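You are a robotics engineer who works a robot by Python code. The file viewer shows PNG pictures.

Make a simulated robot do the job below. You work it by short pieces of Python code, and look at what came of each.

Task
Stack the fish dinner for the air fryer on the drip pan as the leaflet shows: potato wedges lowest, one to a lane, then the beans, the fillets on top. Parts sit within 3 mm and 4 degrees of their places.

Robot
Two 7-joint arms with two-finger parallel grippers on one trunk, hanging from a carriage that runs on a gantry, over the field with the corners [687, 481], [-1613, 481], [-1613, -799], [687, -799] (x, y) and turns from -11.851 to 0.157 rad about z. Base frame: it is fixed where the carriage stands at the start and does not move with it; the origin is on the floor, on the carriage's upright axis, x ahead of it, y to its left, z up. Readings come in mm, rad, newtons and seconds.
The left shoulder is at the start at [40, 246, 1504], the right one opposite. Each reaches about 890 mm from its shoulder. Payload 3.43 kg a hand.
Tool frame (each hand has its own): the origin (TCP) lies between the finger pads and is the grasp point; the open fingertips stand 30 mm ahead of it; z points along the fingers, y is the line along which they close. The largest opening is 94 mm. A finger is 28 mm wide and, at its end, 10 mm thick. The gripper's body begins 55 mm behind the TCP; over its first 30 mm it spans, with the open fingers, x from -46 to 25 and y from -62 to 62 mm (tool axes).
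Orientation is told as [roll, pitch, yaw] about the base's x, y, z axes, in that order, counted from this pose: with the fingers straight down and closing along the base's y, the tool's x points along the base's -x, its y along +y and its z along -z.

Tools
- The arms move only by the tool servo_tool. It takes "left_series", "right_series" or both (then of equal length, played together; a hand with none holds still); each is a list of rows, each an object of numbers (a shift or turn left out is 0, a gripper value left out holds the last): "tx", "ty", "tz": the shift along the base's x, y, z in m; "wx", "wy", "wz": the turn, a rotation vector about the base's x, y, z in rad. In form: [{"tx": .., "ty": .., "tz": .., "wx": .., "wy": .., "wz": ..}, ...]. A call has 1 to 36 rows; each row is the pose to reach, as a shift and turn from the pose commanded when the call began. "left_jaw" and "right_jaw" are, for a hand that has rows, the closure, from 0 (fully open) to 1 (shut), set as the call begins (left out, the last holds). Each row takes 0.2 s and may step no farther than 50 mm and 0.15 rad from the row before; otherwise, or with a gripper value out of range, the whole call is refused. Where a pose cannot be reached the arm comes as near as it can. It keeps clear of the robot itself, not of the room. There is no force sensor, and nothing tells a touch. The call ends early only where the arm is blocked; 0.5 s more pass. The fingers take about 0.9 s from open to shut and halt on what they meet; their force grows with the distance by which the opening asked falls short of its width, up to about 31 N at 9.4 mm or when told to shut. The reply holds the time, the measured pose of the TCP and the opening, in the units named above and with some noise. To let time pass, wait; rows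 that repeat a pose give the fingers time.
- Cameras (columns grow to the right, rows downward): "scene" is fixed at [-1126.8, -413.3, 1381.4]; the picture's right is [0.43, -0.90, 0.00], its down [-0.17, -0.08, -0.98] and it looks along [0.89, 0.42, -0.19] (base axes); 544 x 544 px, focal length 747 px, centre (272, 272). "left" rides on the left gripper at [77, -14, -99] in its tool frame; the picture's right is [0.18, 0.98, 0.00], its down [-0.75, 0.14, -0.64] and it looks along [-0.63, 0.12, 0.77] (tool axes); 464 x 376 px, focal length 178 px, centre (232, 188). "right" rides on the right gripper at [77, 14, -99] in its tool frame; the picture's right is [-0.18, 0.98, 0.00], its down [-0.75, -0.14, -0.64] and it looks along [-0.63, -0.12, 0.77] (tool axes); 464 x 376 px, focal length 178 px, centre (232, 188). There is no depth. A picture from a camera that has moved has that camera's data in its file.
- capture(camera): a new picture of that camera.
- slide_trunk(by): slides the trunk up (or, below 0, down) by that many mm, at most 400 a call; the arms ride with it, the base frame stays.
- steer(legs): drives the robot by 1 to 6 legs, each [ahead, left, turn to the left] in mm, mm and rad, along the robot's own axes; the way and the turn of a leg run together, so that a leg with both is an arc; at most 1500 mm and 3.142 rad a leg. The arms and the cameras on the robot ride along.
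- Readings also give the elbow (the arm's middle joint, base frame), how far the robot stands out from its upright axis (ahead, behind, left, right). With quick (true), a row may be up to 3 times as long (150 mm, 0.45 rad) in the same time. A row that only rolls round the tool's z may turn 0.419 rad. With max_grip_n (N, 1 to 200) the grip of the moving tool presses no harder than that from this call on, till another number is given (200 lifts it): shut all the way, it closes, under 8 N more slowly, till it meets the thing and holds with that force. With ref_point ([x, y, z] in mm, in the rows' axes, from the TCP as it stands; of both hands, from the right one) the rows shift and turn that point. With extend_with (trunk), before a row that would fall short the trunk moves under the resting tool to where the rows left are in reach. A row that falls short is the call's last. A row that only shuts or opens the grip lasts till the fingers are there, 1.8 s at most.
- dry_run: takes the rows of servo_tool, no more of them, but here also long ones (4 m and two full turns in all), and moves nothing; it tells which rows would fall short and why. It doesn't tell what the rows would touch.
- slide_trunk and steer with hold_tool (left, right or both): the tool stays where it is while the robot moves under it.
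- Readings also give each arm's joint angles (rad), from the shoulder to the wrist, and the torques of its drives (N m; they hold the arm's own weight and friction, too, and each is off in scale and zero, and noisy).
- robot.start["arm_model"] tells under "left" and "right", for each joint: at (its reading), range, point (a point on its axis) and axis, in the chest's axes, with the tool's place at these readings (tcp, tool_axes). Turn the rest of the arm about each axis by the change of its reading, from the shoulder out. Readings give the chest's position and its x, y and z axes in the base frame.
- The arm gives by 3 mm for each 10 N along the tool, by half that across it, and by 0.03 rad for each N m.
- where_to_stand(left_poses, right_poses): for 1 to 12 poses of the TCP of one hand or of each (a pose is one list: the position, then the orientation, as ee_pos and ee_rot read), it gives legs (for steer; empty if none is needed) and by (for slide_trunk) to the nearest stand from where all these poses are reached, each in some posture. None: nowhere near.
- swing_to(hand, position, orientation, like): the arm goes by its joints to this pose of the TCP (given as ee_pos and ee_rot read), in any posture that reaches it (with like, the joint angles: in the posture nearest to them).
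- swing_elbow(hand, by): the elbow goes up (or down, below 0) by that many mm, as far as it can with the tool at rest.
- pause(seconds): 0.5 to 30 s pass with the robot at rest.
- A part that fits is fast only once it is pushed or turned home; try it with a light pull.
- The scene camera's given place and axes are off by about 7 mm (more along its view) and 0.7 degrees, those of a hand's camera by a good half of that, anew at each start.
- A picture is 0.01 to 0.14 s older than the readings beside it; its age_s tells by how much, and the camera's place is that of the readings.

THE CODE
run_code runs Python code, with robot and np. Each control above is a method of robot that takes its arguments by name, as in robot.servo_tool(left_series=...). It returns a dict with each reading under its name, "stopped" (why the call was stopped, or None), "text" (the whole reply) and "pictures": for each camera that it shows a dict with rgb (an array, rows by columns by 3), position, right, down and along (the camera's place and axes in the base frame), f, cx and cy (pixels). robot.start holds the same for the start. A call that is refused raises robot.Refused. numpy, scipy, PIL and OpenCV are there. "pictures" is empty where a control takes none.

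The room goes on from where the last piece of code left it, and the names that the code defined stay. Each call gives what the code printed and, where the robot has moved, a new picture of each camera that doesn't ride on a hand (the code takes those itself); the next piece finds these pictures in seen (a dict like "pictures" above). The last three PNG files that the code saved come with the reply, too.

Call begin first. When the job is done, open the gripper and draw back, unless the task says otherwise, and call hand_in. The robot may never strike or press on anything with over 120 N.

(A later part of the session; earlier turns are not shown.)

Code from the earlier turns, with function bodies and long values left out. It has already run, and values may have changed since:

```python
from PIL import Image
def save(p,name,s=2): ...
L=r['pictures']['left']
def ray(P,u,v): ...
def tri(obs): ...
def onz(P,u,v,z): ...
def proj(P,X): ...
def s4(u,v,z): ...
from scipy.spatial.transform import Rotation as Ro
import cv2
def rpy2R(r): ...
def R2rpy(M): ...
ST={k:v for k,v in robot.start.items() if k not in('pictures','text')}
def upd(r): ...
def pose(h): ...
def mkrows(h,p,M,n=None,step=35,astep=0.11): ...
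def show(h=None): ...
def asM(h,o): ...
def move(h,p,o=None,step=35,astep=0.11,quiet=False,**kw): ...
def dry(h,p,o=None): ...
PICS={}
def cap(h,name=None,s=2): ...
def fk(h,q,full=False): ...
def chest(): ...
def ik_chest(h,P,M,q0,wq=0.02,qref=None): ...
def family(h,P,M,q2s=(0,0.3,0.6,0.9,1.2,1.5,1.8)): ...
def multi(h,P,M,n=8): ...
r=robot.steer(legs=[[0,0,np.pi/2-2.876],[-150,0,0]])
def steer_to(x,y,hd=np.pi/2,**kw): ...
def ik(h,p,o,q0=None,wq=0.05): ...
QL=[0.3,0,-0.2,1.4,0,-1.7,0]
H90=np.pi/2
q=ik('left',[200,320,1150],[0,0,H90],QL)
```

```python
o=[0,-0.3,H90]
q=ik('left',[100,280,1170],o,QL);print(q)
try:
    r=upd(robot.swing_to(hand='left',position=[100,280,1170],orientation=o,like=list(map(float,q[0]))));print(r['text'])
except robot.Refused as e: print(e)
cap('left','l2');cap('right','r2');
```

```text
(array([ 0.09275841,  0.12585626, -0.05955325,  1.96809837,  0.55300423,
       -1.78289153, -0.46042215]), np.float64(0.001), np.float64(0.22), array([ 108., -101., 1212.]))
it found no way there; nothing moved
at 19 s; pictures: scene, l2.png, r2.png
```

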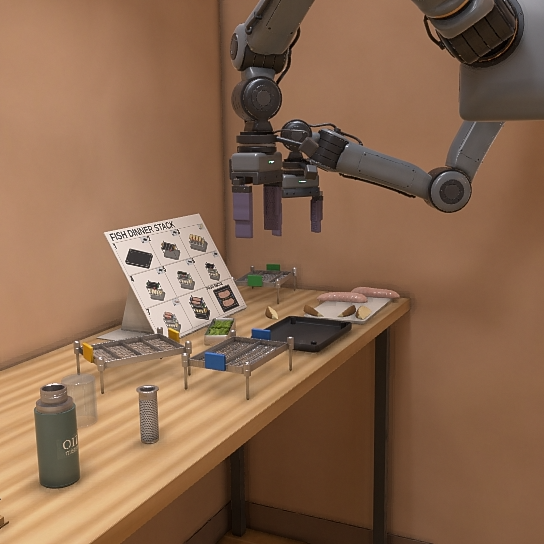

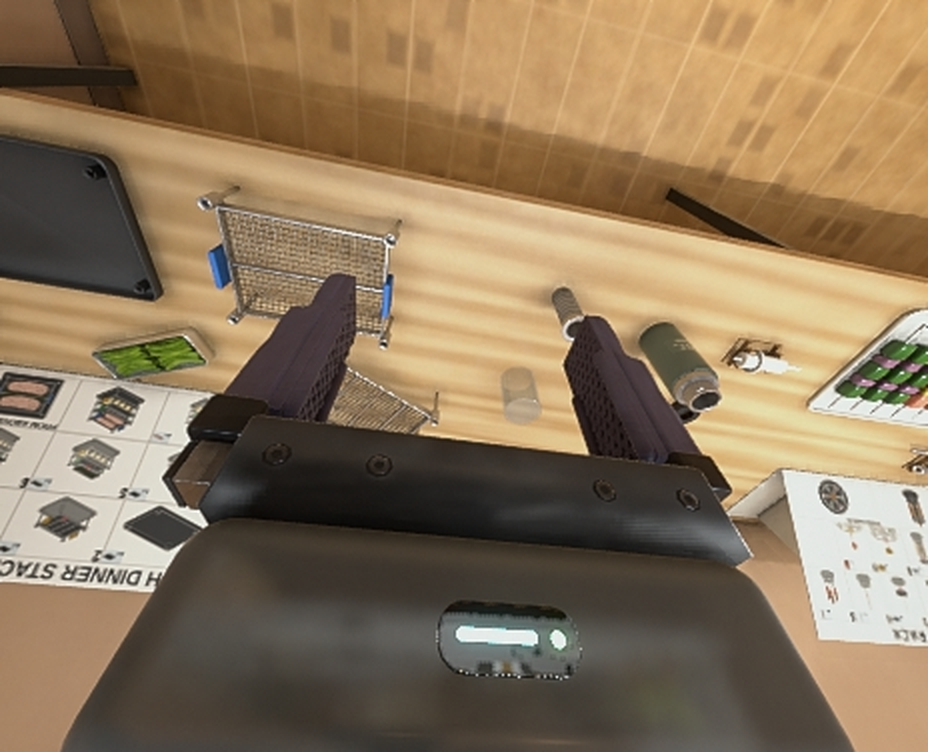

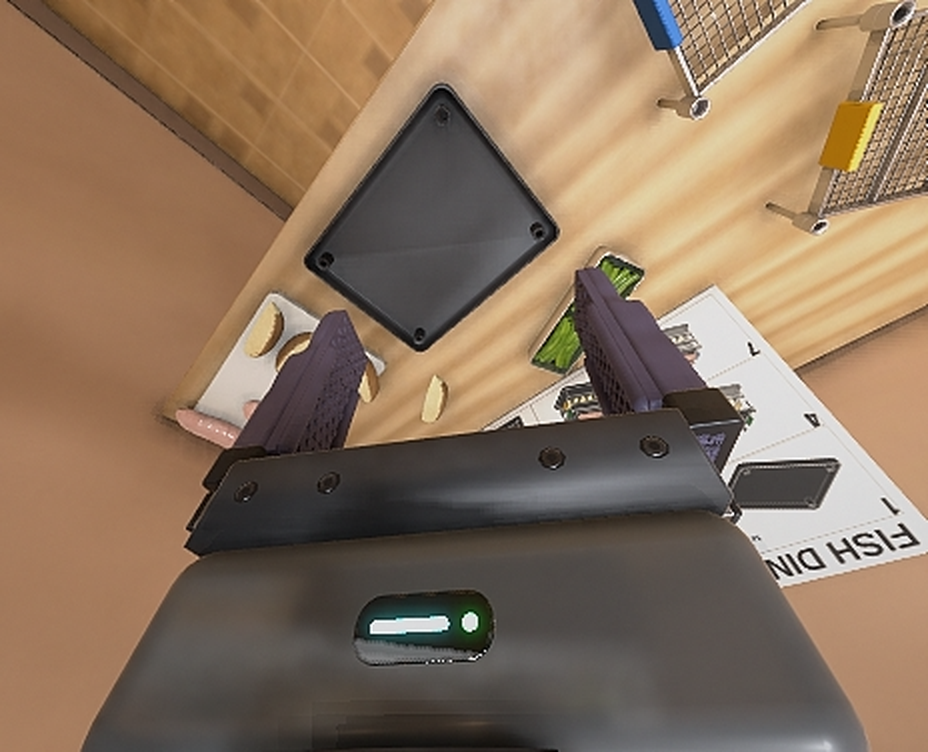

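```python
def fkb(h,q):
    cp,cR=chest();p,M,pts=fk(h,q,True);return cR@p+cp,cR@M,[cR@x+cp for x in pts]
qa=np.array(ST['left_joint angles']);qb=q[0]
for s in np.linspace(0,1,9):
    p,M,pts=fkb('left',qa+(qb-qa)*s);print(round(s,2),p.round(),R2rpy(M).round(2),M[:,2].round(2),pts[3].round())
```

```text
0.0 [ -19.  148. 1237.] [ 0.   -0.    1.57] [-0.  0. -1.] [-151.  -53. 1660.]
0.12 [ -11.  217. 1238.] [-0.05 -0.39  1.42] [ 0.1   0.36 -0.93] [-180.  -99. 1602.]
0.25 [ -20.  277. 1257.] [ 0.09 -0.72  1.31] [ 0.08  0.66 -0.75] [-190. -136. 1532.]
0.38 [ -46.  315. 1278.] [ 0.37 -0.93  1.2 ] [-0.07  0.83 -0.56] [-180. -160. 1458.]
0.5 [ -76.  328. 1284.] [ 0.6  -0.98  1.19] [-0.27  0.85 -0.46] [-151. -171. 1384.]
0.62 [ -90.  321. 1265.] [ 0.63 -0.91  1.35] [-0.44  0.75 -0.5 ] [-104. -168. 1318.]
0.75 [ -70.  306. 1227.] [ 0.5  -0.73  1.55] [-0.47  0.59 -0.65] [ -43. -153. 1264.]
0.88 [  -6.  291. 1187.] [ 0.29 -0.5   1.64] [-0.32  0.44 -0.84] [  29. -129. 1228.]
1.0 [ 100.  280. 1170.] [ 0.   -0.3   1.57] [-0.    0.3  -0.96] [ 108. -101. 1212.]
at 19 s; pictures: none, as the robot has not moved
```

```python
def swingq(h,q):
    p,M,_=fkb(h,q)
    r=upd(robot.swing_to(hand=h,position=list(map(float,p)),orientation=list(map(float,R2rpy(M))),like=list(map(float,q))));show(h);return r
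try:
    for s in (0.25,0.5,0.75,1): swingq('left',qa+(qb-qa)*s)
except robot.Refused as e: print(s,e)
cap('left','l3');
```

```text
left [-19.5, 276.6, 1257.8] [0.091, -0.72, 1.308] gap 94.2 elb [-190.0, -138.6, 1517.1] q [-0.325, 1.503, 0.059, 2.11, -0.644, -0.393, 1.625]
left [-74.0, 327.7, 1285.5] [0.599, -0.98, 1.19] gap 94.2 elb [-146.4, -171.0, 1384.3] q [-0.243, 1.077, 0.068, 2.07, -0.232, -0.846, 0.958]
left [-68.9, 307.3, 1225.7] [0.505, -0.735, 1.549] gap 94.2 elb [-42.3, -153.5, 1270.0] q [-0.073, 0.616, -0.012, 2.012, 0.164, -1.309, 0.267]
1 it found no way there; nothing moved
at 25 s; pictures: scene, l3.png
```

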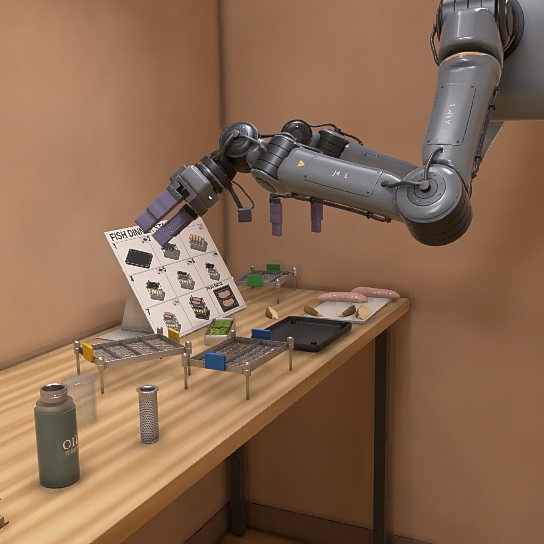

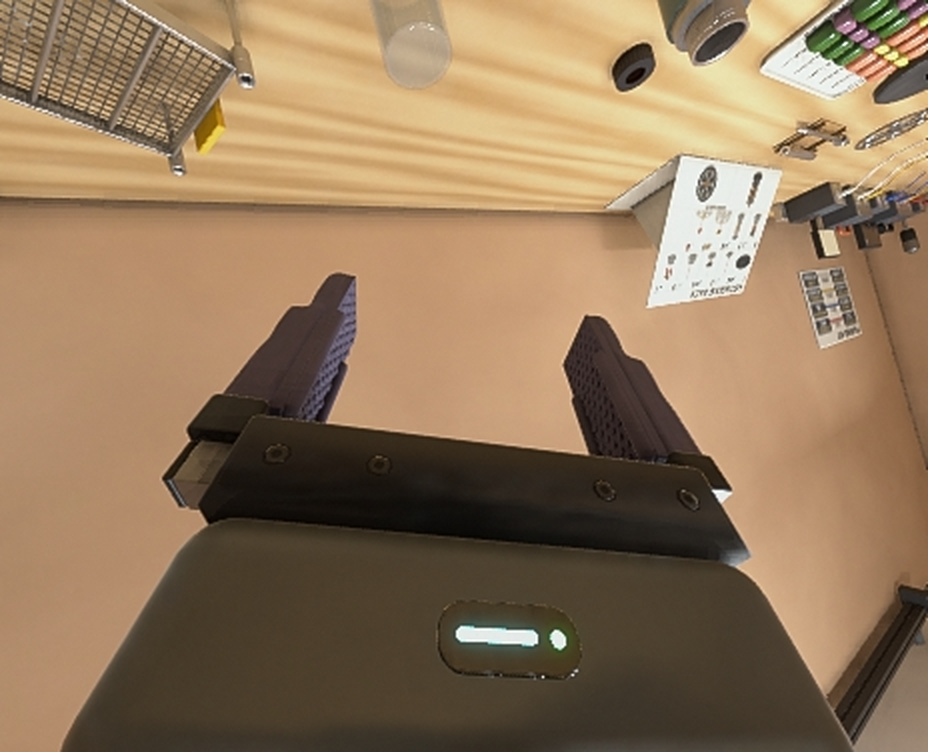

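```python
def move(h,p,o=None,step=35,astep=0.11,quiet=False,**kw):
    M=asM(h,o)
    rows=mkrows(h,p,M,step=step,astep=astep)
    r=upd(robot.servo_tool(**{h+'_series':rows},**kw))
    p1,M1=pose(h)
    e=np.linalg.norm(p1-p);ea=np.linalg.norm(Ro.from_matrix(M1@M.T).as_rotvec())
    if e>4 or ea>0.03: print('OFF',round(e,1),round(ea,3),[l for l in r['text'].split('\n') if l.split(':')[0] not in ST])
    if not quiet: show(h)
    return r
def dry(h,p,o=None):
    rows=mkrows(h,p,asM(h,o))
    r=robot.dry_run(**{h+'_series':rows}); print(r['text']); return r
dry('left',[50,330,1170],[0,-0.3,H90])
move('right',[500,400,1130],[0,-0.85,H90])
cap('right','lf0',3);
```

```text
every row is in reach
right [501.1, 399.5, 1129.4] [0.005, -0.847, 1.568] gap 93.9 elb [767.7, 12.0, 1279.0] q [0.522, 0.447, -0.997, 1.616, 0.093, -1.068, 0.981]
at 27 s; pictures: scene, lf0.png
```

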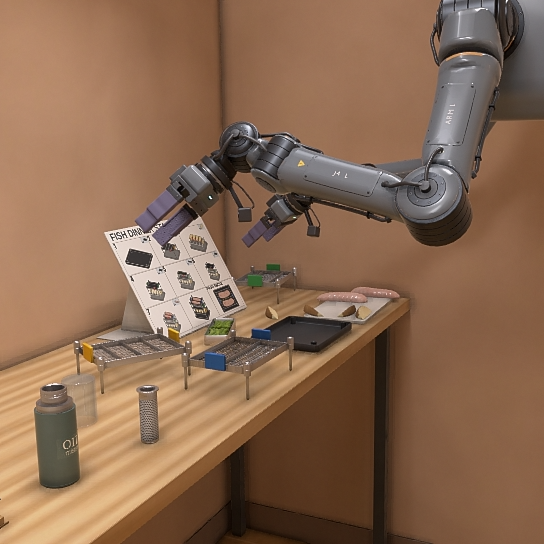

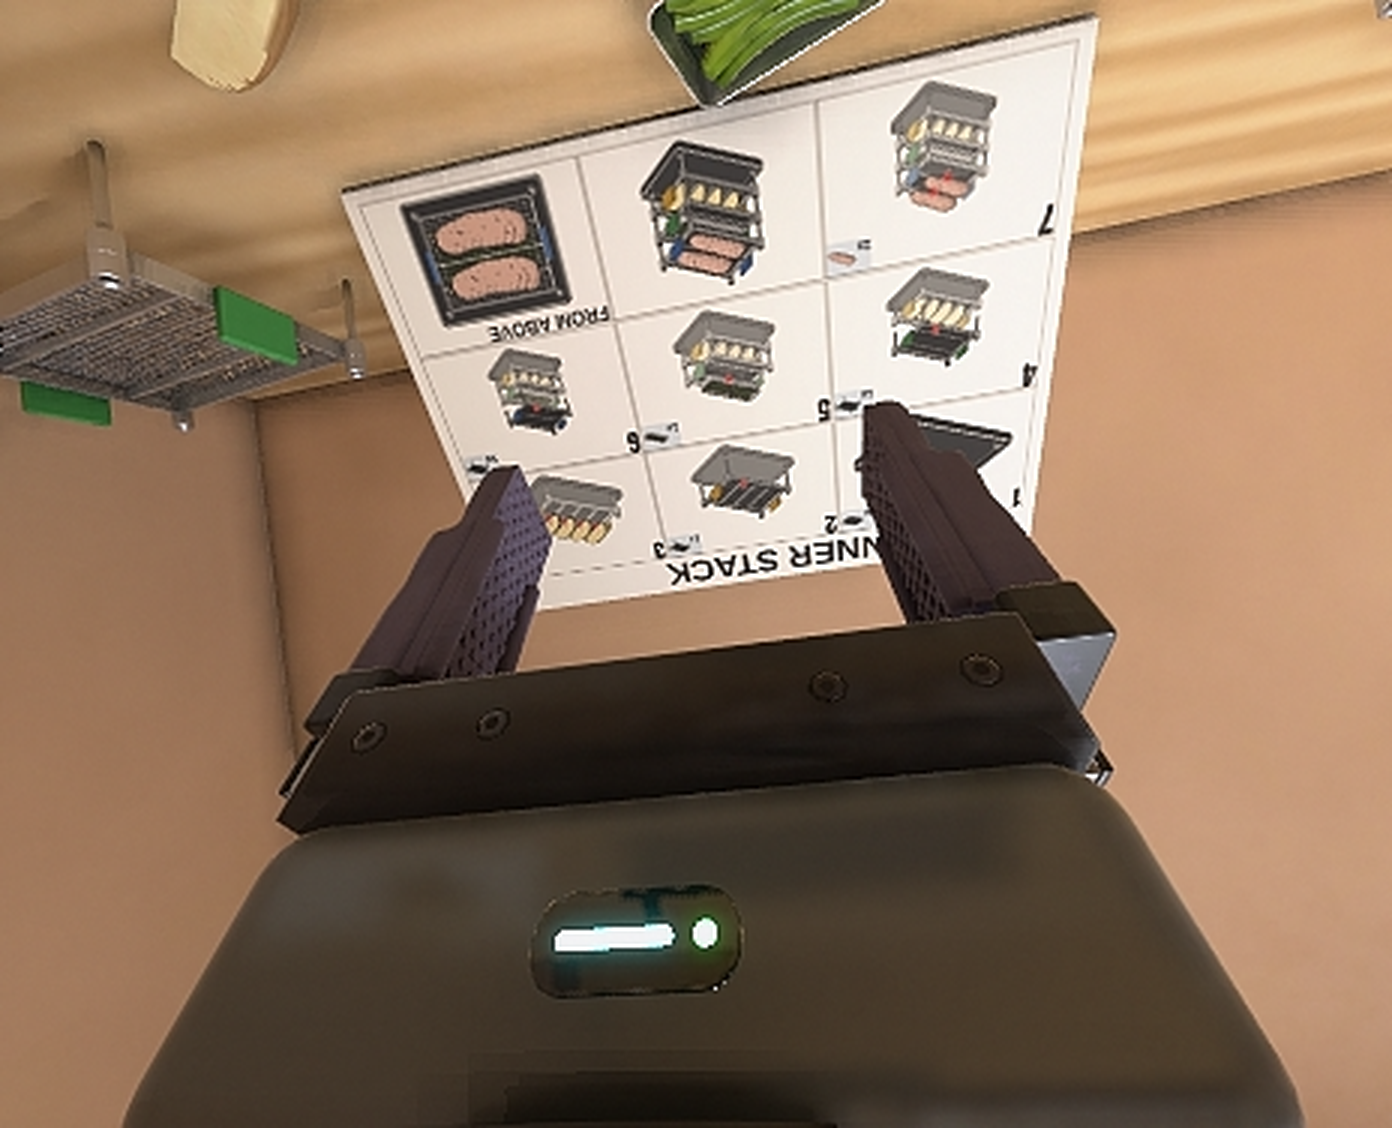

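```python
F=PICS['lf0']
c7=tri([(F,1098/3,18/3),(L,632/2,128/2),(PICS['r2'],715/2,286/2)]);print(c7)
c9=tri([(F,342/3,190/3),(L,510/2,420/2)]);print(c9)
for nm,uv,xx in (('top right',(540,608),None),):
    pass
print(tri([(F,828/3,280/3),(L,644/2,316/2)]))
print('n1',tri([(F,1017/3,497/3),(PICS['r2'],890/2,507/2)]))
print('n4',tri([(F,1029/3,375/3),(PICS['r2'],812/2,420/2),(L,813/2,204/2)]))
print('n7',tri([(F,1046/3,220/3),(PICS['r2'],755/2,350/2),(L,701/2,168/2)]))
print('n2',tri([(F,831/3,524/3),(L,793/2,424/2)]))
print('n5',tri([(F,824/3,409/3),(L,695/2,358/2)]))
```

```text
(array([278.1, 561.9, 882.8]), [1.1, 2.9, 3.5])
(array([696. , 556.9, 881.4]), [1.6, 1.6])
(array([423. , 616.8, 965.8]), [7.0, 7.0])
n1 (array([ 292.9,  691. , 1107.3]), [1.4, 1.4])
n4 (array([ 293.9,  646.9, 1032.1]), [1.4, 2.8, 1.4])
n7 (array([292.1, 604.1, 956.7]), [1.5, 3.4, 2.1])
n2 (array([ 429.2,  688.8, 1108.2]), [0.7, 0.7])
n5 (array([ 428.8,  644.9, 1033.5]), [1.2, 1.2])
at 27 s; pictures: none, as the robot has not moved
```

```python
LO=np.array([278,560.5,882.]);LU=np.array([1,-0.012,0.]);LV=np.array([0.006,0.5,0.866]);LN=np.cross(LU,LV)
CAMOFF={'left':np.array([77,-14,-99.]),'right':np.array([77,14,-99.])}
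def rect(P,O,U,V,w,h,s=5,interp=cv2.INTER_CUBIC):
    # O is the lower-left corner; image up = V
    xs=(np.arange(int(w*s))+0.5)/s; ys=h-(np.arange(int(h*s))+0.5)/s
    X=np.array(O)[None,None]+xs[None,:,None]*np.array(U)+ys[:,None,None]*np.array(V)
    uv=proj(P,X.reshape(-1,3)).reshape(len(ys),len(xs),2).astype(np.float32)-0.5
    return cv2.remap(np.ascontiguousarray(P['rgb']),uv[...,0],uv[...,1],interp)
def panel(i,j,h='right'):
    c=LO+LU*(8+135*(j+0.5))+LV*(8+87*(i+0.5))
    M=rpy2R([0,-np.radians(48),H90])
    cam=c+LN*175
    move(h,cam-M@CAMOFF[h],M,quiet=True)
    P=cap(h);PICS['pan%d%d'%(i,j)]=P
    return rect(P,c-LU*75-LV*50,LU,LV,150,100,s=6)
print(LN)
a=panel(0,2);b=panel(0,1);c=panel(0,0)
for n,im in zip('abc',(a,b,c)): Image.fromarray(im).save(n+'.png')
show('right')
```

```text
[-0.010392 -0.866     0.500072]
OFF 8.0 0.003 []
OFF 99.1 0.001 []
OFF 222.2 0.001 []
right [587.9, 548.6, 1009.7] [0.0, -0.838, 1.57] gap 93.9 elb [618.6, 111.8, 1348.8] q [0.874, -0.024, -0.616, 0.176, 0.0, -0.22, 0.62]
at 31 s; pictures: scene, a.png, b.png, c.png
```

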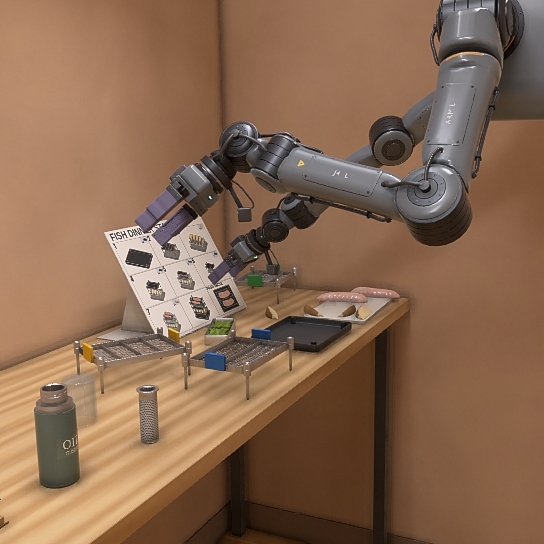

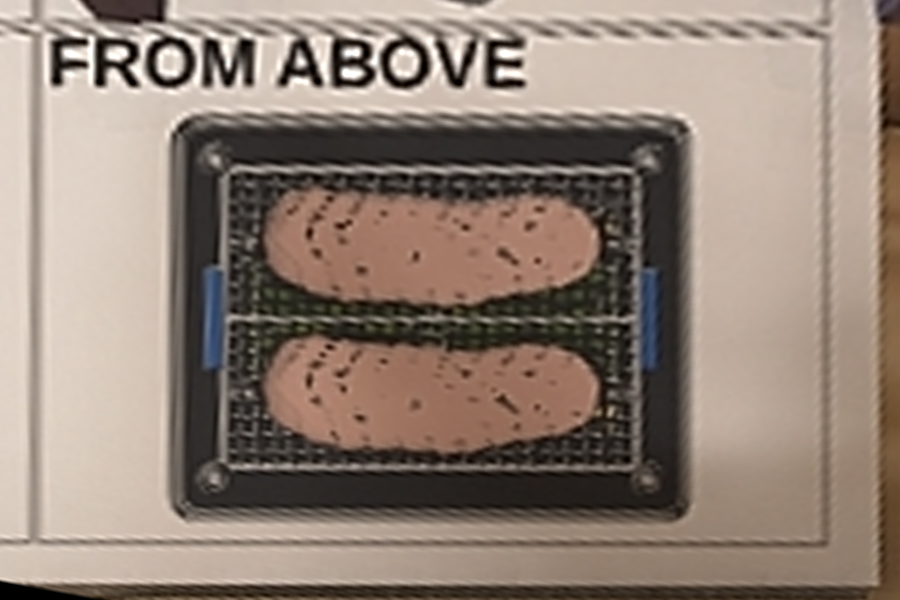

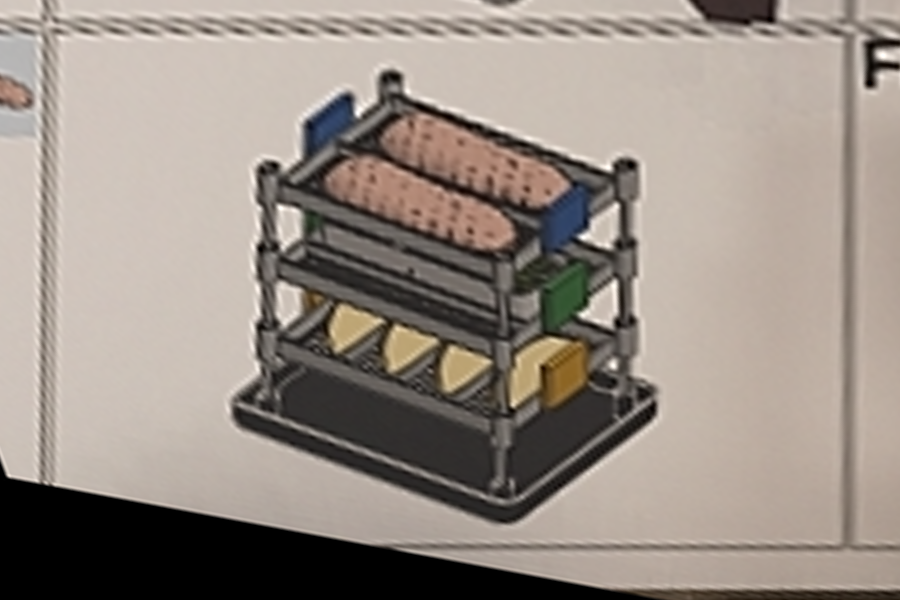

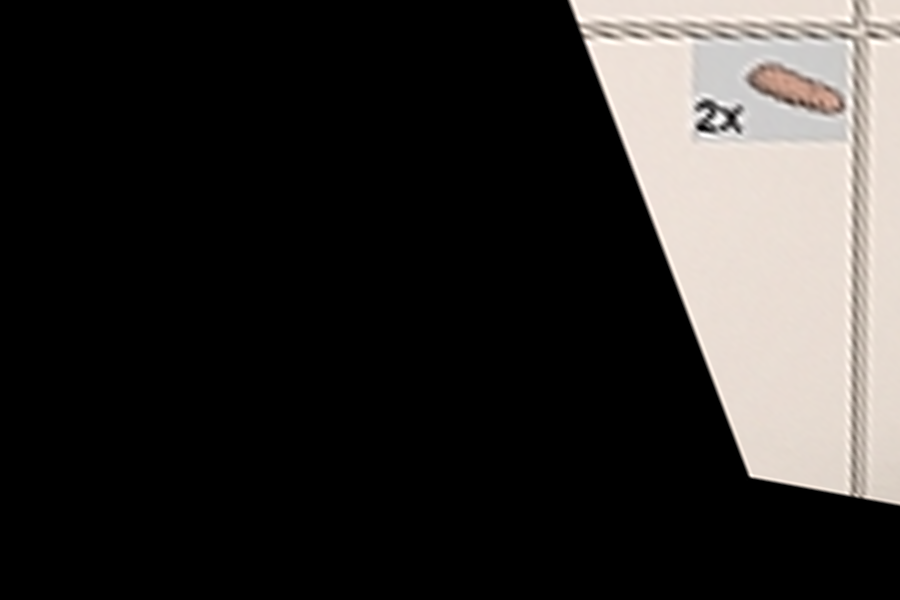

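```python
p,M=pose('right');move('right',p+LN*60+[0,-20,0],M)
upd(robot.slide_trunk(by=-80,hold_tool='right'));show()
steer_to(330,-90,hold_tool='right');show()
a=panel(0,1);b=panel(0,0);c=panel(1,0)
for n,im in zip('abc',(a,b,c)): Image.fromarray(im).save(n+'.png')
show('right')
```

```text
right [585.7, 474.7, 1038.9] [0.002, -0.838, 1.568] gap 93.9 elb [716.9, 6.6, 1256.8] q [0.457, 0.272, -0.637, 1.127, 0.026, -0.665, 0.67]
left [-69.2, 306.8, 1144.9] [0.505, -0.734, 1.55] gap 94.2 elb [-44.0, -150.4, 1186.9] q [-0.072, 0.604, -0.021, 2.009, 0.216, -1.304, 0.215]
right [588.8, 474.5, 1040.6] [0.002, -0.838, 1.568] gap 93.9 elb [731.8, 1.5, 1182.6] q [0.445, 0.323, -0.56, 1.37, -0.07, -0.867, 0.691]
robot [327.9, -91.7, 1.566] [329.6, -91.4, 1467.9]
left [-135.5, 420.1, 1145.9] [0.506, -0.734, 1.546] gap 94.2 elb [-111.0, -38.0, 1188.5] q [-0.072, 0.604, -0.019, 2.009, 0.215, -1.304, 0.215]
right [588.8, 473.1, 1039.2] [0.0, -0.838, 1.566] gap 93.9 elb [739.2, 1.8, 1175.9] q [0.089, 0.543, -0.403, 1.791, -0.127, -0.895, 0.761]
right [367.2, 603.2, 1080.6] [0.001, -0.835, 1.573] gap 93.9 elb [569.2, 164.8, 1200.6] q [0.616, 0.047, -0.757, 1.204, 0.211, -0.998, 0.567]
at 41 s; pictures: scene, a.png, b.png, c.png
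```

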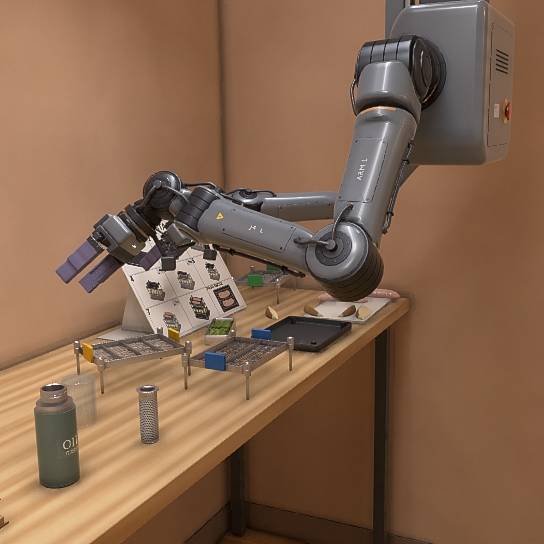

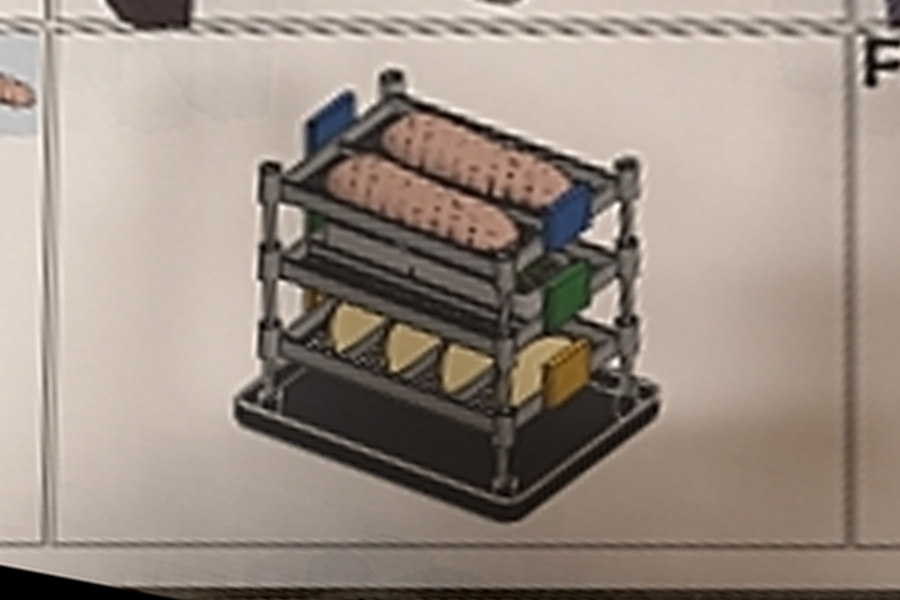

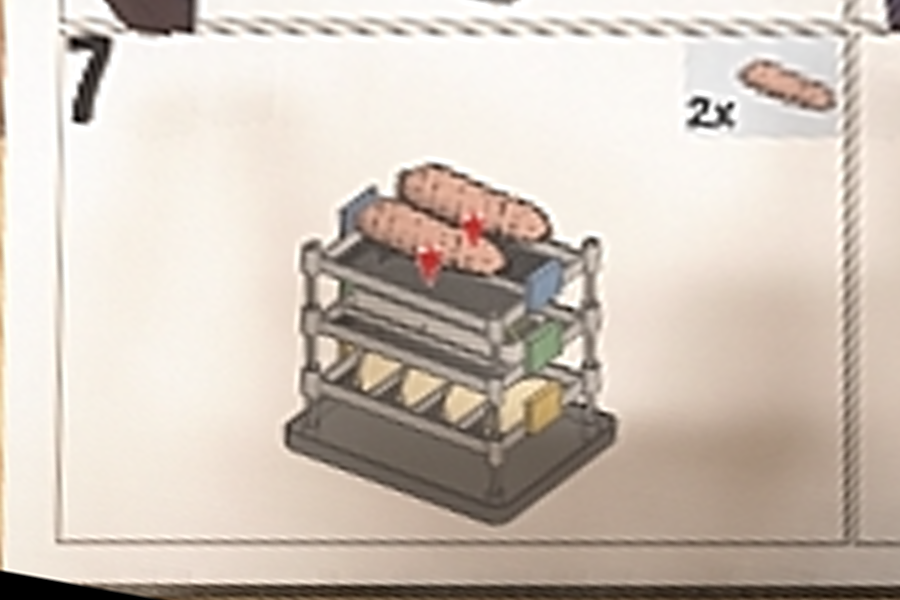

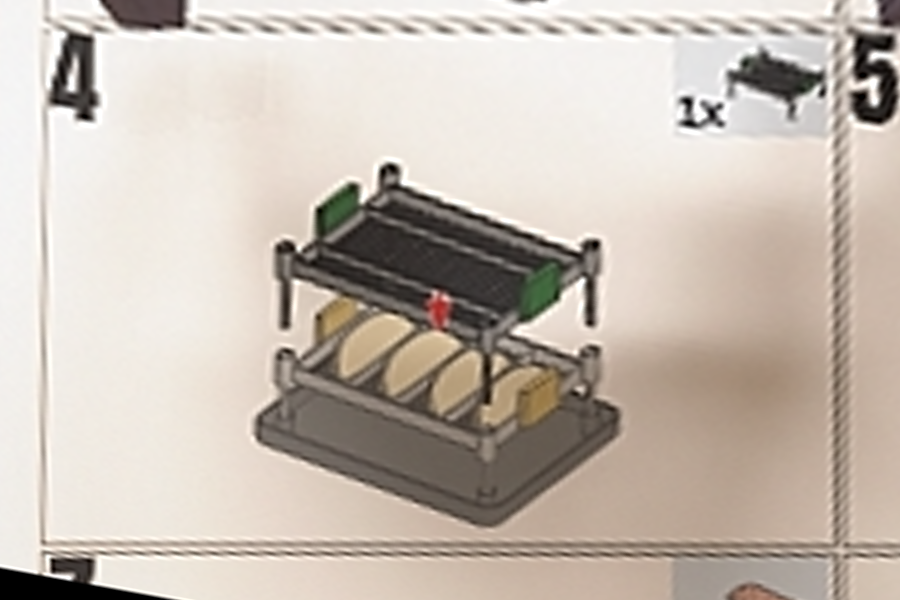

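```python
a=panel(1,1);b=panel(1,2);c=panel(2,2)
for n,im in zip('abc',(a,b,c)): Image.fromarray(im).save(n+'.png')
show('right')
```

```text
right [636.1, 643.7, 1157.5] [0.001, -0.836, 1.566] gap 93.9 elb [669.9, 156.5, 1211.6] q [0.592, 0.297, -0.12, 1.316, -0.464, -0.976, 0.588]
at 44 s; pictures: scene, a.png, b.png, c.png
```

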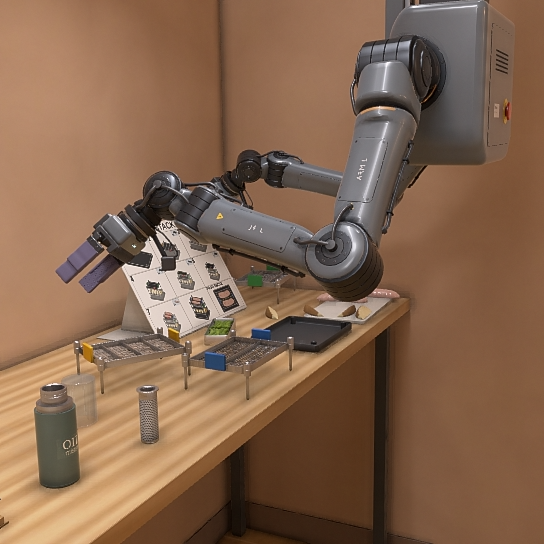

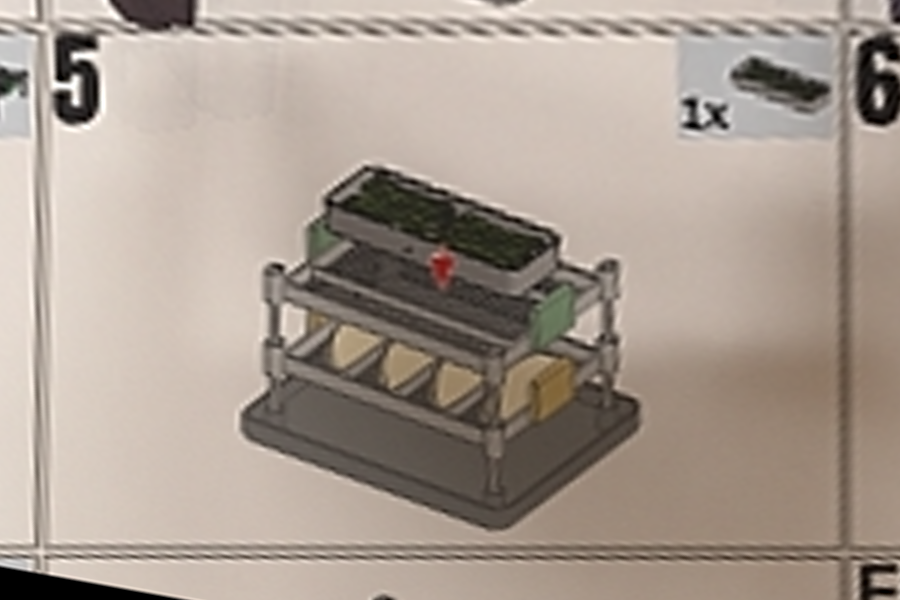

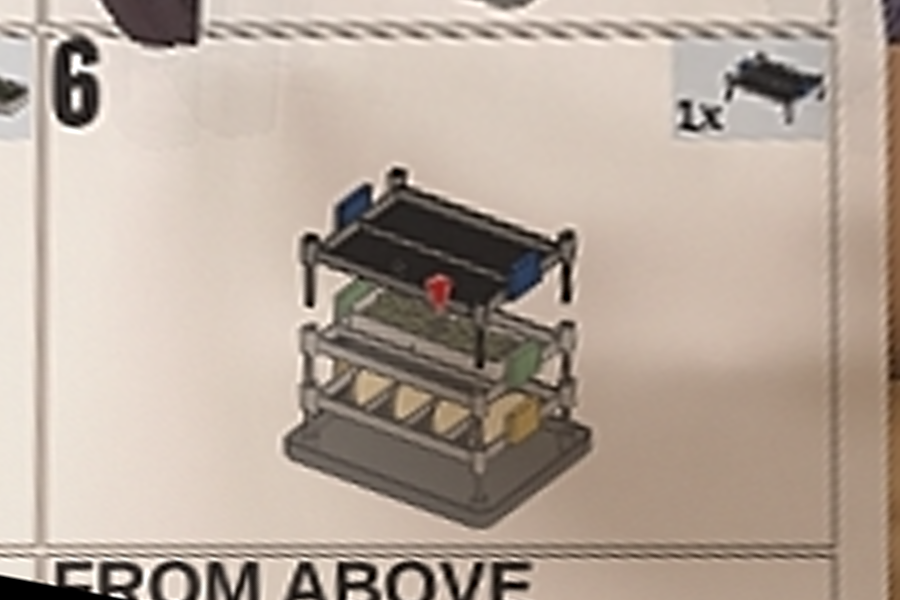

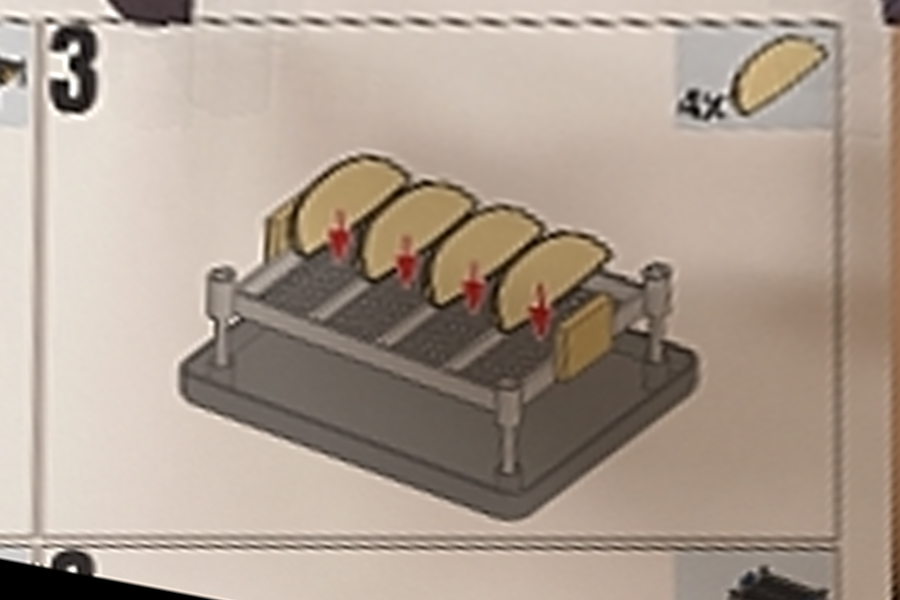

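```python
a=panel(2,1);b=panel(2,0)
for n,im in zip('ab',(a,b)): Image.fromarray(im).save(n+'.png')
move('right',[480,450,1150],[0,-0.5,H90])
cap('right','r4');
```

```text
OFF 4.5 0.005 []
right [479.3, 450.7, 1150.4] [-0.002, -0.498, 1.58] gap 93.9 elb [584.1, 59.7, 1142.9] q [0.239, 0.044, -0.246, 1.937, -0.195, -1.676, 0.433]
at 49 s; pictures: scene, a.png, b.png, r4.png
```

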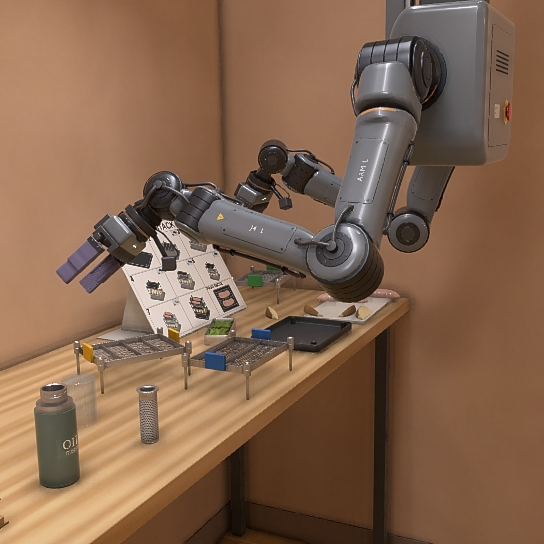

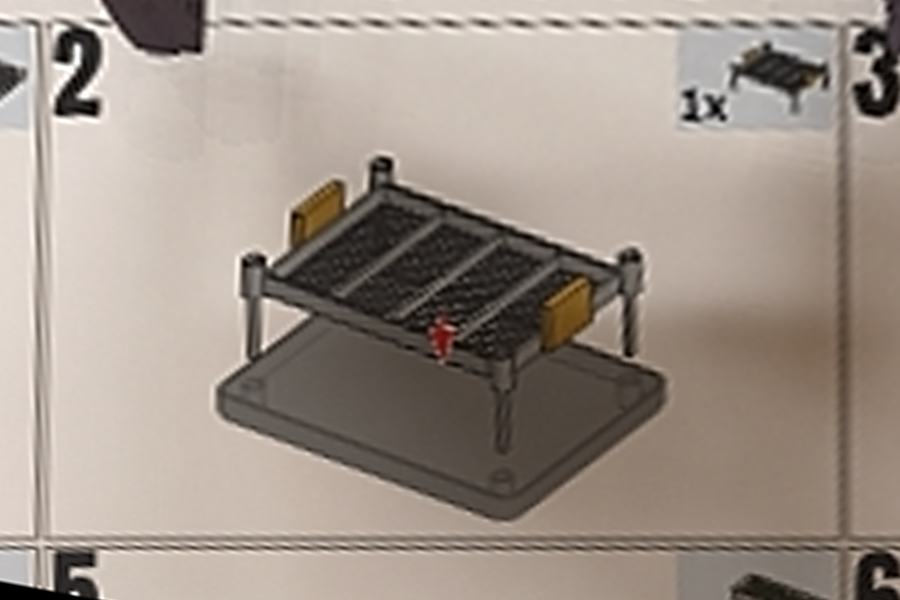

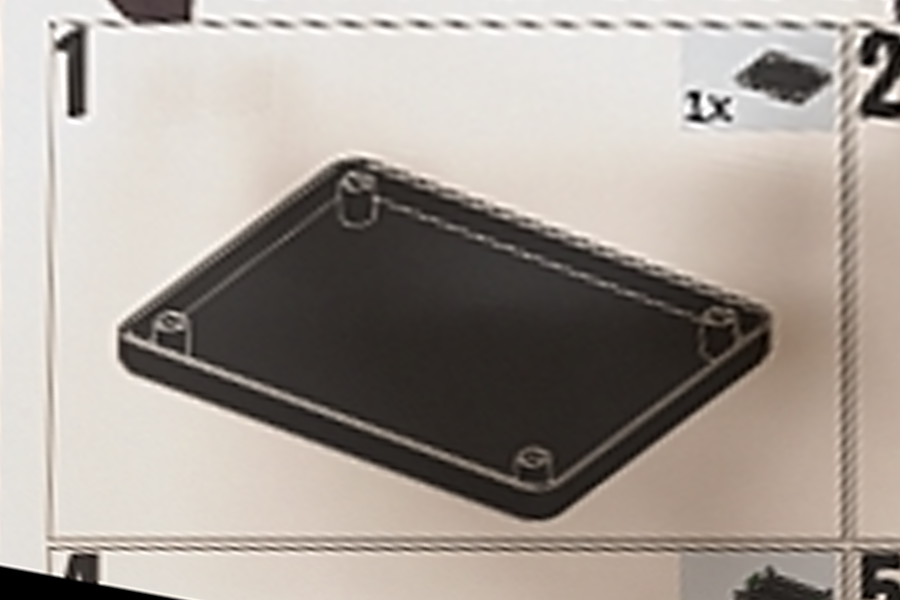

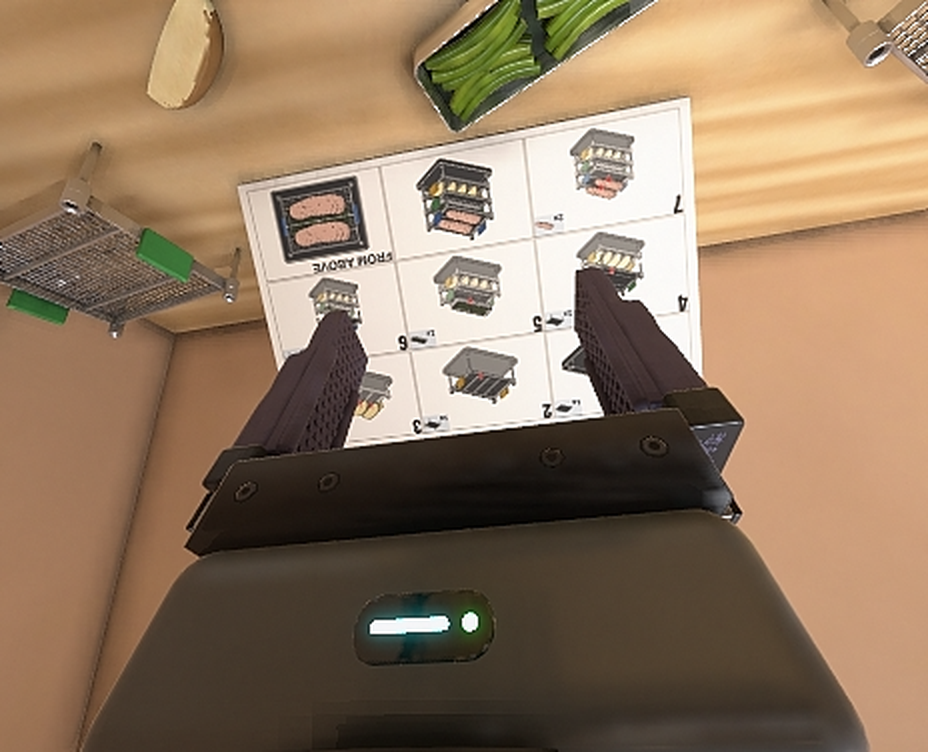

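```python
def camR(P): return np.array([P['right'],P['down'],P['along']]).T
for n,P in PICS.items():
    p,M=P['tcp'];print(n,(M.T@(P['position']-p)).round(1),Ro.from_matrix(M.T@camR(P)).as_rotvec().round(4))
for i in range(6):
    P=cap('right');print(ST['right_ee_pos'],ST['right_ee_rot'],P['position'],P['along'],ST['right_joint angles'])
```

```text
r [  74.8   13.9 -100.3] [-0.5033 -0.6103  1.6752]
l [ 75.8 -14.5 -99.3] [-0.5801 -0.4806  1.3234]
r1 [ 76.9  15.5 -98.8] [-0.5038 -0.6084  1.677 ]
l1 [ 76.4 -12.6 -99.1] [-0.5811 -0.4791  1.328 ]
l2 [ 75.8 -13.5 -99.5] [-0.583  -0.4832  1.323 ]
r2 [  76.6   16.2 -100.1] [-0.5065 -0.6035  1.6786]
l3 [ 77.5 -13.1 -99.5] [-0.5791 -0.4811  1.3246]
lf0 [ 76.   15.1 -98.9] [-0.5045 -0.6082  1.677 ]
pan02 [ 77.   14.9 -97.2] [-0.5058 -0.6077  1.6774]
pan01 [  75.1   13.5 -100. ] [-0.5062 -0.6073  1.6778]
pan00 [ 74.6  13.9 -98.9] [-0.5071 -0.6074  1.6769]
pan10 [  76.1   16.8 -100.3] [-0.5085 -0.609   1.6761]
pan11 [ 77.5  15.6 -98.7] [-0.5076 -0.6093  1.6748]
pan12 [ 75.5  15.1 -97.9] [-0.5061 -0.6091  1.6736]
pan22 [ 76.7  15.  -99. ] [-0.5069 -0.6102  1.6765]
pan21 [  76.9   16.1 -100.8] [-0.5053 -0.6103  1.6755]
pan20 [ 77.5  15.4 -99.5] [-0.5066 -0.611   1.6752]
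r4 [ 77.9  14.2 -98.1] [-0.5084 -0.6119  1.6763]
[479.3, 450.7, 1150.4] [-0.002, -0.498, 1.58] [ 466.   335.3 1199.3] [ 0.1117  0.9228 -0.3688] [0.239, 0.044, -0.246, 1.937, -0.195, -1.676, 0.433]
[479.3, 450.7, 1150.4] [-0.002, -0.498, 1.58] [ 466.   335.3 1199.3] [ 0.1117  0.9228 -0.3688] [0.239, 0.044, -0.246, 1.937, -0.195, -1.676, 0.433]
[479.3, 450.7, 1150.4] [-0.002, -0.498, 1.58] [ 466.   335.3 1199.3] [ 0.1117  0.9228 -0.3688] [0.239, 0.044, -0.246, 1.937, -0.195, -1.676, 0.433]
[479.3, 450.7, 1150.4] [-0.002, -0.498, 1.58] [ 466.   335.3 1199.3] [ 0.1117  0.9228 -0.3688] [0.239, 0.044, -0.246, 1.937, -0.195, -1.676, 0.433]
[479.3, 450.7, 1150.4] [-0.002, -0.498, 1.58] [ 466.   335.3 1199.3] [ 0.1117  0.9228 -0.3688] [0.239, 0.044, -0.246, 1.937, -0.195, -1.676, 0.433]
[479.3, 450.7, 1150.4] [-0.002, -0.498, 1.58] [ 466.   335.3 1199.3] [ 0.1117  0.9228 -0.3688] [0.239, 0.044, -0.246, 1.937, -0.195, -1.676, 0.433]
at 49 s; pictures: none, as the robot has not moved
```

```python
for i in range(6):
    upd(robot.pause(seconds=0.5))
    P=cap('right');print(ST['right_ee_pos'],ST['right_ee_rot'],P['position'],P['along'],P['right'],ST['right_joint angles'],ST['chest position'])
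```

```text
[479.4, 450.8, 1150.1] [-0.007, -0.497, 1.579] [ 465.   335.5 1199.1] [ 0.1138  0.9204 -0.374 ] [-0.9844  0.1553  0.0827] [0.241, 0.044, -0.248, 1.936, -0.194, -1.677, 0.435] [328.4, -90.1, 1465.9]
[479.4, 450.9, 1150.1] [-0.007, -0.497, 1.579] [ 465.   335.6 1199.1] [ 0.1139  0.9204 -0.3739] [-0.9844  0.1554  0.0825] [0.241, 0.045, -0.248, 1.936, -0.194, -1.677, 0.435] [328.4, -90.1, 1465.9]
[479.4, 450.9, 1150.1] [-0.007, -0.497, 1.579] [ 465.   335.5 1199.1] [ 0.1138  0.9204 -0.3739] [-0.9844  0.1553  0.0825] [0.241, 0.045, -0.248, 1.936, -0.194, -1.677, 0.435] [328.4, -90.1, 1465.9]
[479.4, 450.9, 1150.1] [-0.007, -0.497, 1.579] [ 465.   335.5 1199.1] [ 0.1138  0.9204 -0.374 ] [-0.9844  0.1553  0.0826] [0.241, 0.045, -0.248, 1.936, -0.194, -1.677, 0.435] [328.4, -90.1, 1465.9]
[479.4, 450.9, 1150.1] [-0.007, -0.497, 1.579] [ 465.   335.5 1199.1] [ 0.1138  0.9204 -0.374 ] [-0.9844  0.1553  0.0826] [0.241, 0.045, -0.248, 1.936, -0.194, -1.677, 0.435] [328.4, -90.1, 1465.9]
[479.4, 450.9, 1150.1] [-0.007, -0.497, 1.579] [ 465.   335.5 1199.1] [ 0.1138  0.9204 -0.374 ] [-0.9844  0.1553  0.0826] [0.241, 0.044, -0.248, 1.936, -0.194, -1.677, 0.435] [328.4, -90.1, 1465.9]
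at 52 s; pictures: scene
```

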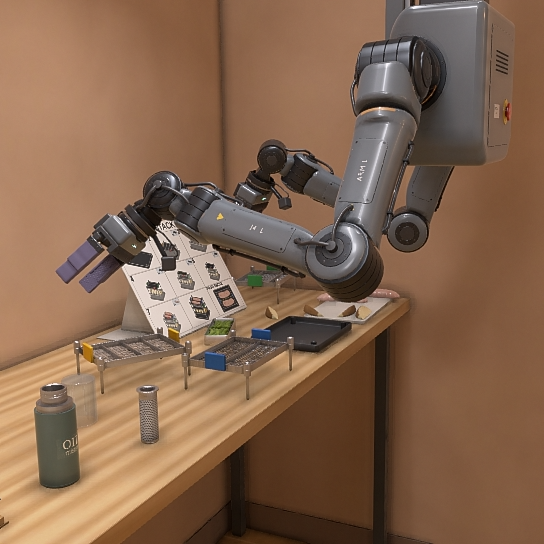

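```python
def handpts(h,p,M,gap=94):
    pts=[]
    for sx in(-14,14):
        for sy in(-1,1):
            for z in (30,0,-30): pts.append([sx,sy*(gap/2+(10 if z>0 else 20)),z])
    for x in(-46,25):
        for y in(-62,62):
            for z in(-55,-85,-130):pts.append([x,y,z])
    c=CAMOFF[h]
    for d in ([25,20,0],[25,-20,0],[0,20,20],[0,-20,20],[25,0,-40]):pts.append(c+d)
    return np.array(pts)@M.T+p
def viewpose(h,target,dist,o,ang=22):
    M=rpy2R(o);a=np.radians(ang)
    d=M@np.array([-np.sin(a),0,np.cos(a)])
    cam=np.array(target)-d*dist
    return cam-M@CAMOFF[h],M
LC=LO+LU*210+LV*140
def clear(h,p,M):
    X=handpts(h,p,M);return round(((X-LO)@LN).min()),round(X[:,2].min())
VIEWS=[([0,-0.7,H90],240),([0,-0.5,H90+0.7],260),([0,-0.2,H90+0.8],290),([0,-0.05,H90],300),([0,-0.2,H90-0.8],290),([0,-0.5,H90-0.7],260),([0.6,-0.6,H90-0.7],240),([0,-1.0,H90],230),([-0.6,-0.6,H90+0.7],240),([0,-0.4,H90],230)]
for o,d in VIEWS:
    p,M=viewpose('right',LC,d,o);print(p.round(),clear('right',p,M),ik('right',p,M)[1:])
```

```text
[ 503.  539. 1089.] (87, 1057) (np.float64(0.0), np.float64(0.84), array([ 707.,  132., 1211.]))
[ 555.  571. 1118.] (46, 1085) (np.float64(0.002), np.float64(0.25), array([ 539.,  180., 1218.]))
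[ 545.  593. 1163.] (49, 1131) (np.float64(0.001), np.float64(0.22), array([ 552.,  222., 1263.]))
[ 503.  584. 1180.] (98, 1150) (np.float64(0.001), np.float64(0.12), array([ 547.,  231., 1277.]))
[ 452.  573. 1163.] (68, 1131) (np.float64(0.001), np.float64(0.18), array([ 539.,  218., 1260.]))
[ 444.  553. 1118.] (64, 1085) (np.float64(0.001), np.float64(0.33), array([ 584.,  188., 1224.]))
[ 510.  527. 1074.] (89, 1019) (np.float64(0.0), np.float64(0.82), array([ 699.,   73., 1174.]))
[ 503.  527. 1057.] (83, 1025) (np.float64(0.0), np.float64(0.88), array([ 724.,   84., 1191.]))
[ 491.  535. 1087.] (88, 1032) (np.float64(0.0), np.float64(0.8), array([ 716.,  136., 1219.]))
[ 503.  575. 1105.] (64, 1072) (np.float64(0.001), np.float64(0.46), array([ 592.,  177., 1213.]))
at 52 s; pictures: none, as the robot has not moved
```

```python
def pathclear(h,p,M):
    p0,M0=pose(h);w=Ro.from_matrix(M@M0.T).as_rotvec()
    return np.min([clear(h,p0+(p-p0)*s,Ro.from_rotvec(w*s).as_matrix()@M0) for s in np.linspace(0,1,11)],0)
CAL={'left':[],'right':[]}
def calrun(h):
    for o,d in VIEWS:
        p,M=viewpose(h,LC,d,o)
        c=pathclear(h,p,M)
        if c[0]<35 or c[1]<1000: print('skip',o,c);continue
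        move(h,p,M,quiet=True);robot.pause(seconds=0.5)
        CAL[h].append(cap(h))
calrun('right')
def sheet(ims,nc,name):
    h,w=ims[0].shape[:2];nr=-(-len(ims)//nc);A=np.zeros((nr*h,nc*w,3),np.uint8)
    for i,im in enumerate(ims):A[i//nc*h:i//nc*h+h,i%nc*w:i%nc*w+w]=im
    Image.fromarray(A).save(name)
sheet([rect(P,LO,LU,LV,420,297,s=1) for P in CAL['right']],4,'a.png');show()
```

```text
left [-136.1, 420.0, 1145.7] [0.506, -0.734, 1.546] gap 94.2 elb [-111.6, -36.6, 1185.5] q [-0.073, 0.604, -0.021, 2.007, 0.216, -1.302, 0.215]
right [503.4, 577.1, 1104.8] [0.002, -0.396, 1.574] gap 93.9 elb [587.2, 170.7, 1211.2] q [0.623, 0.038, -0.12, 1.265, -0.686, -1.461, 0.787]
at 73 s; pictures: scene, a.png
```

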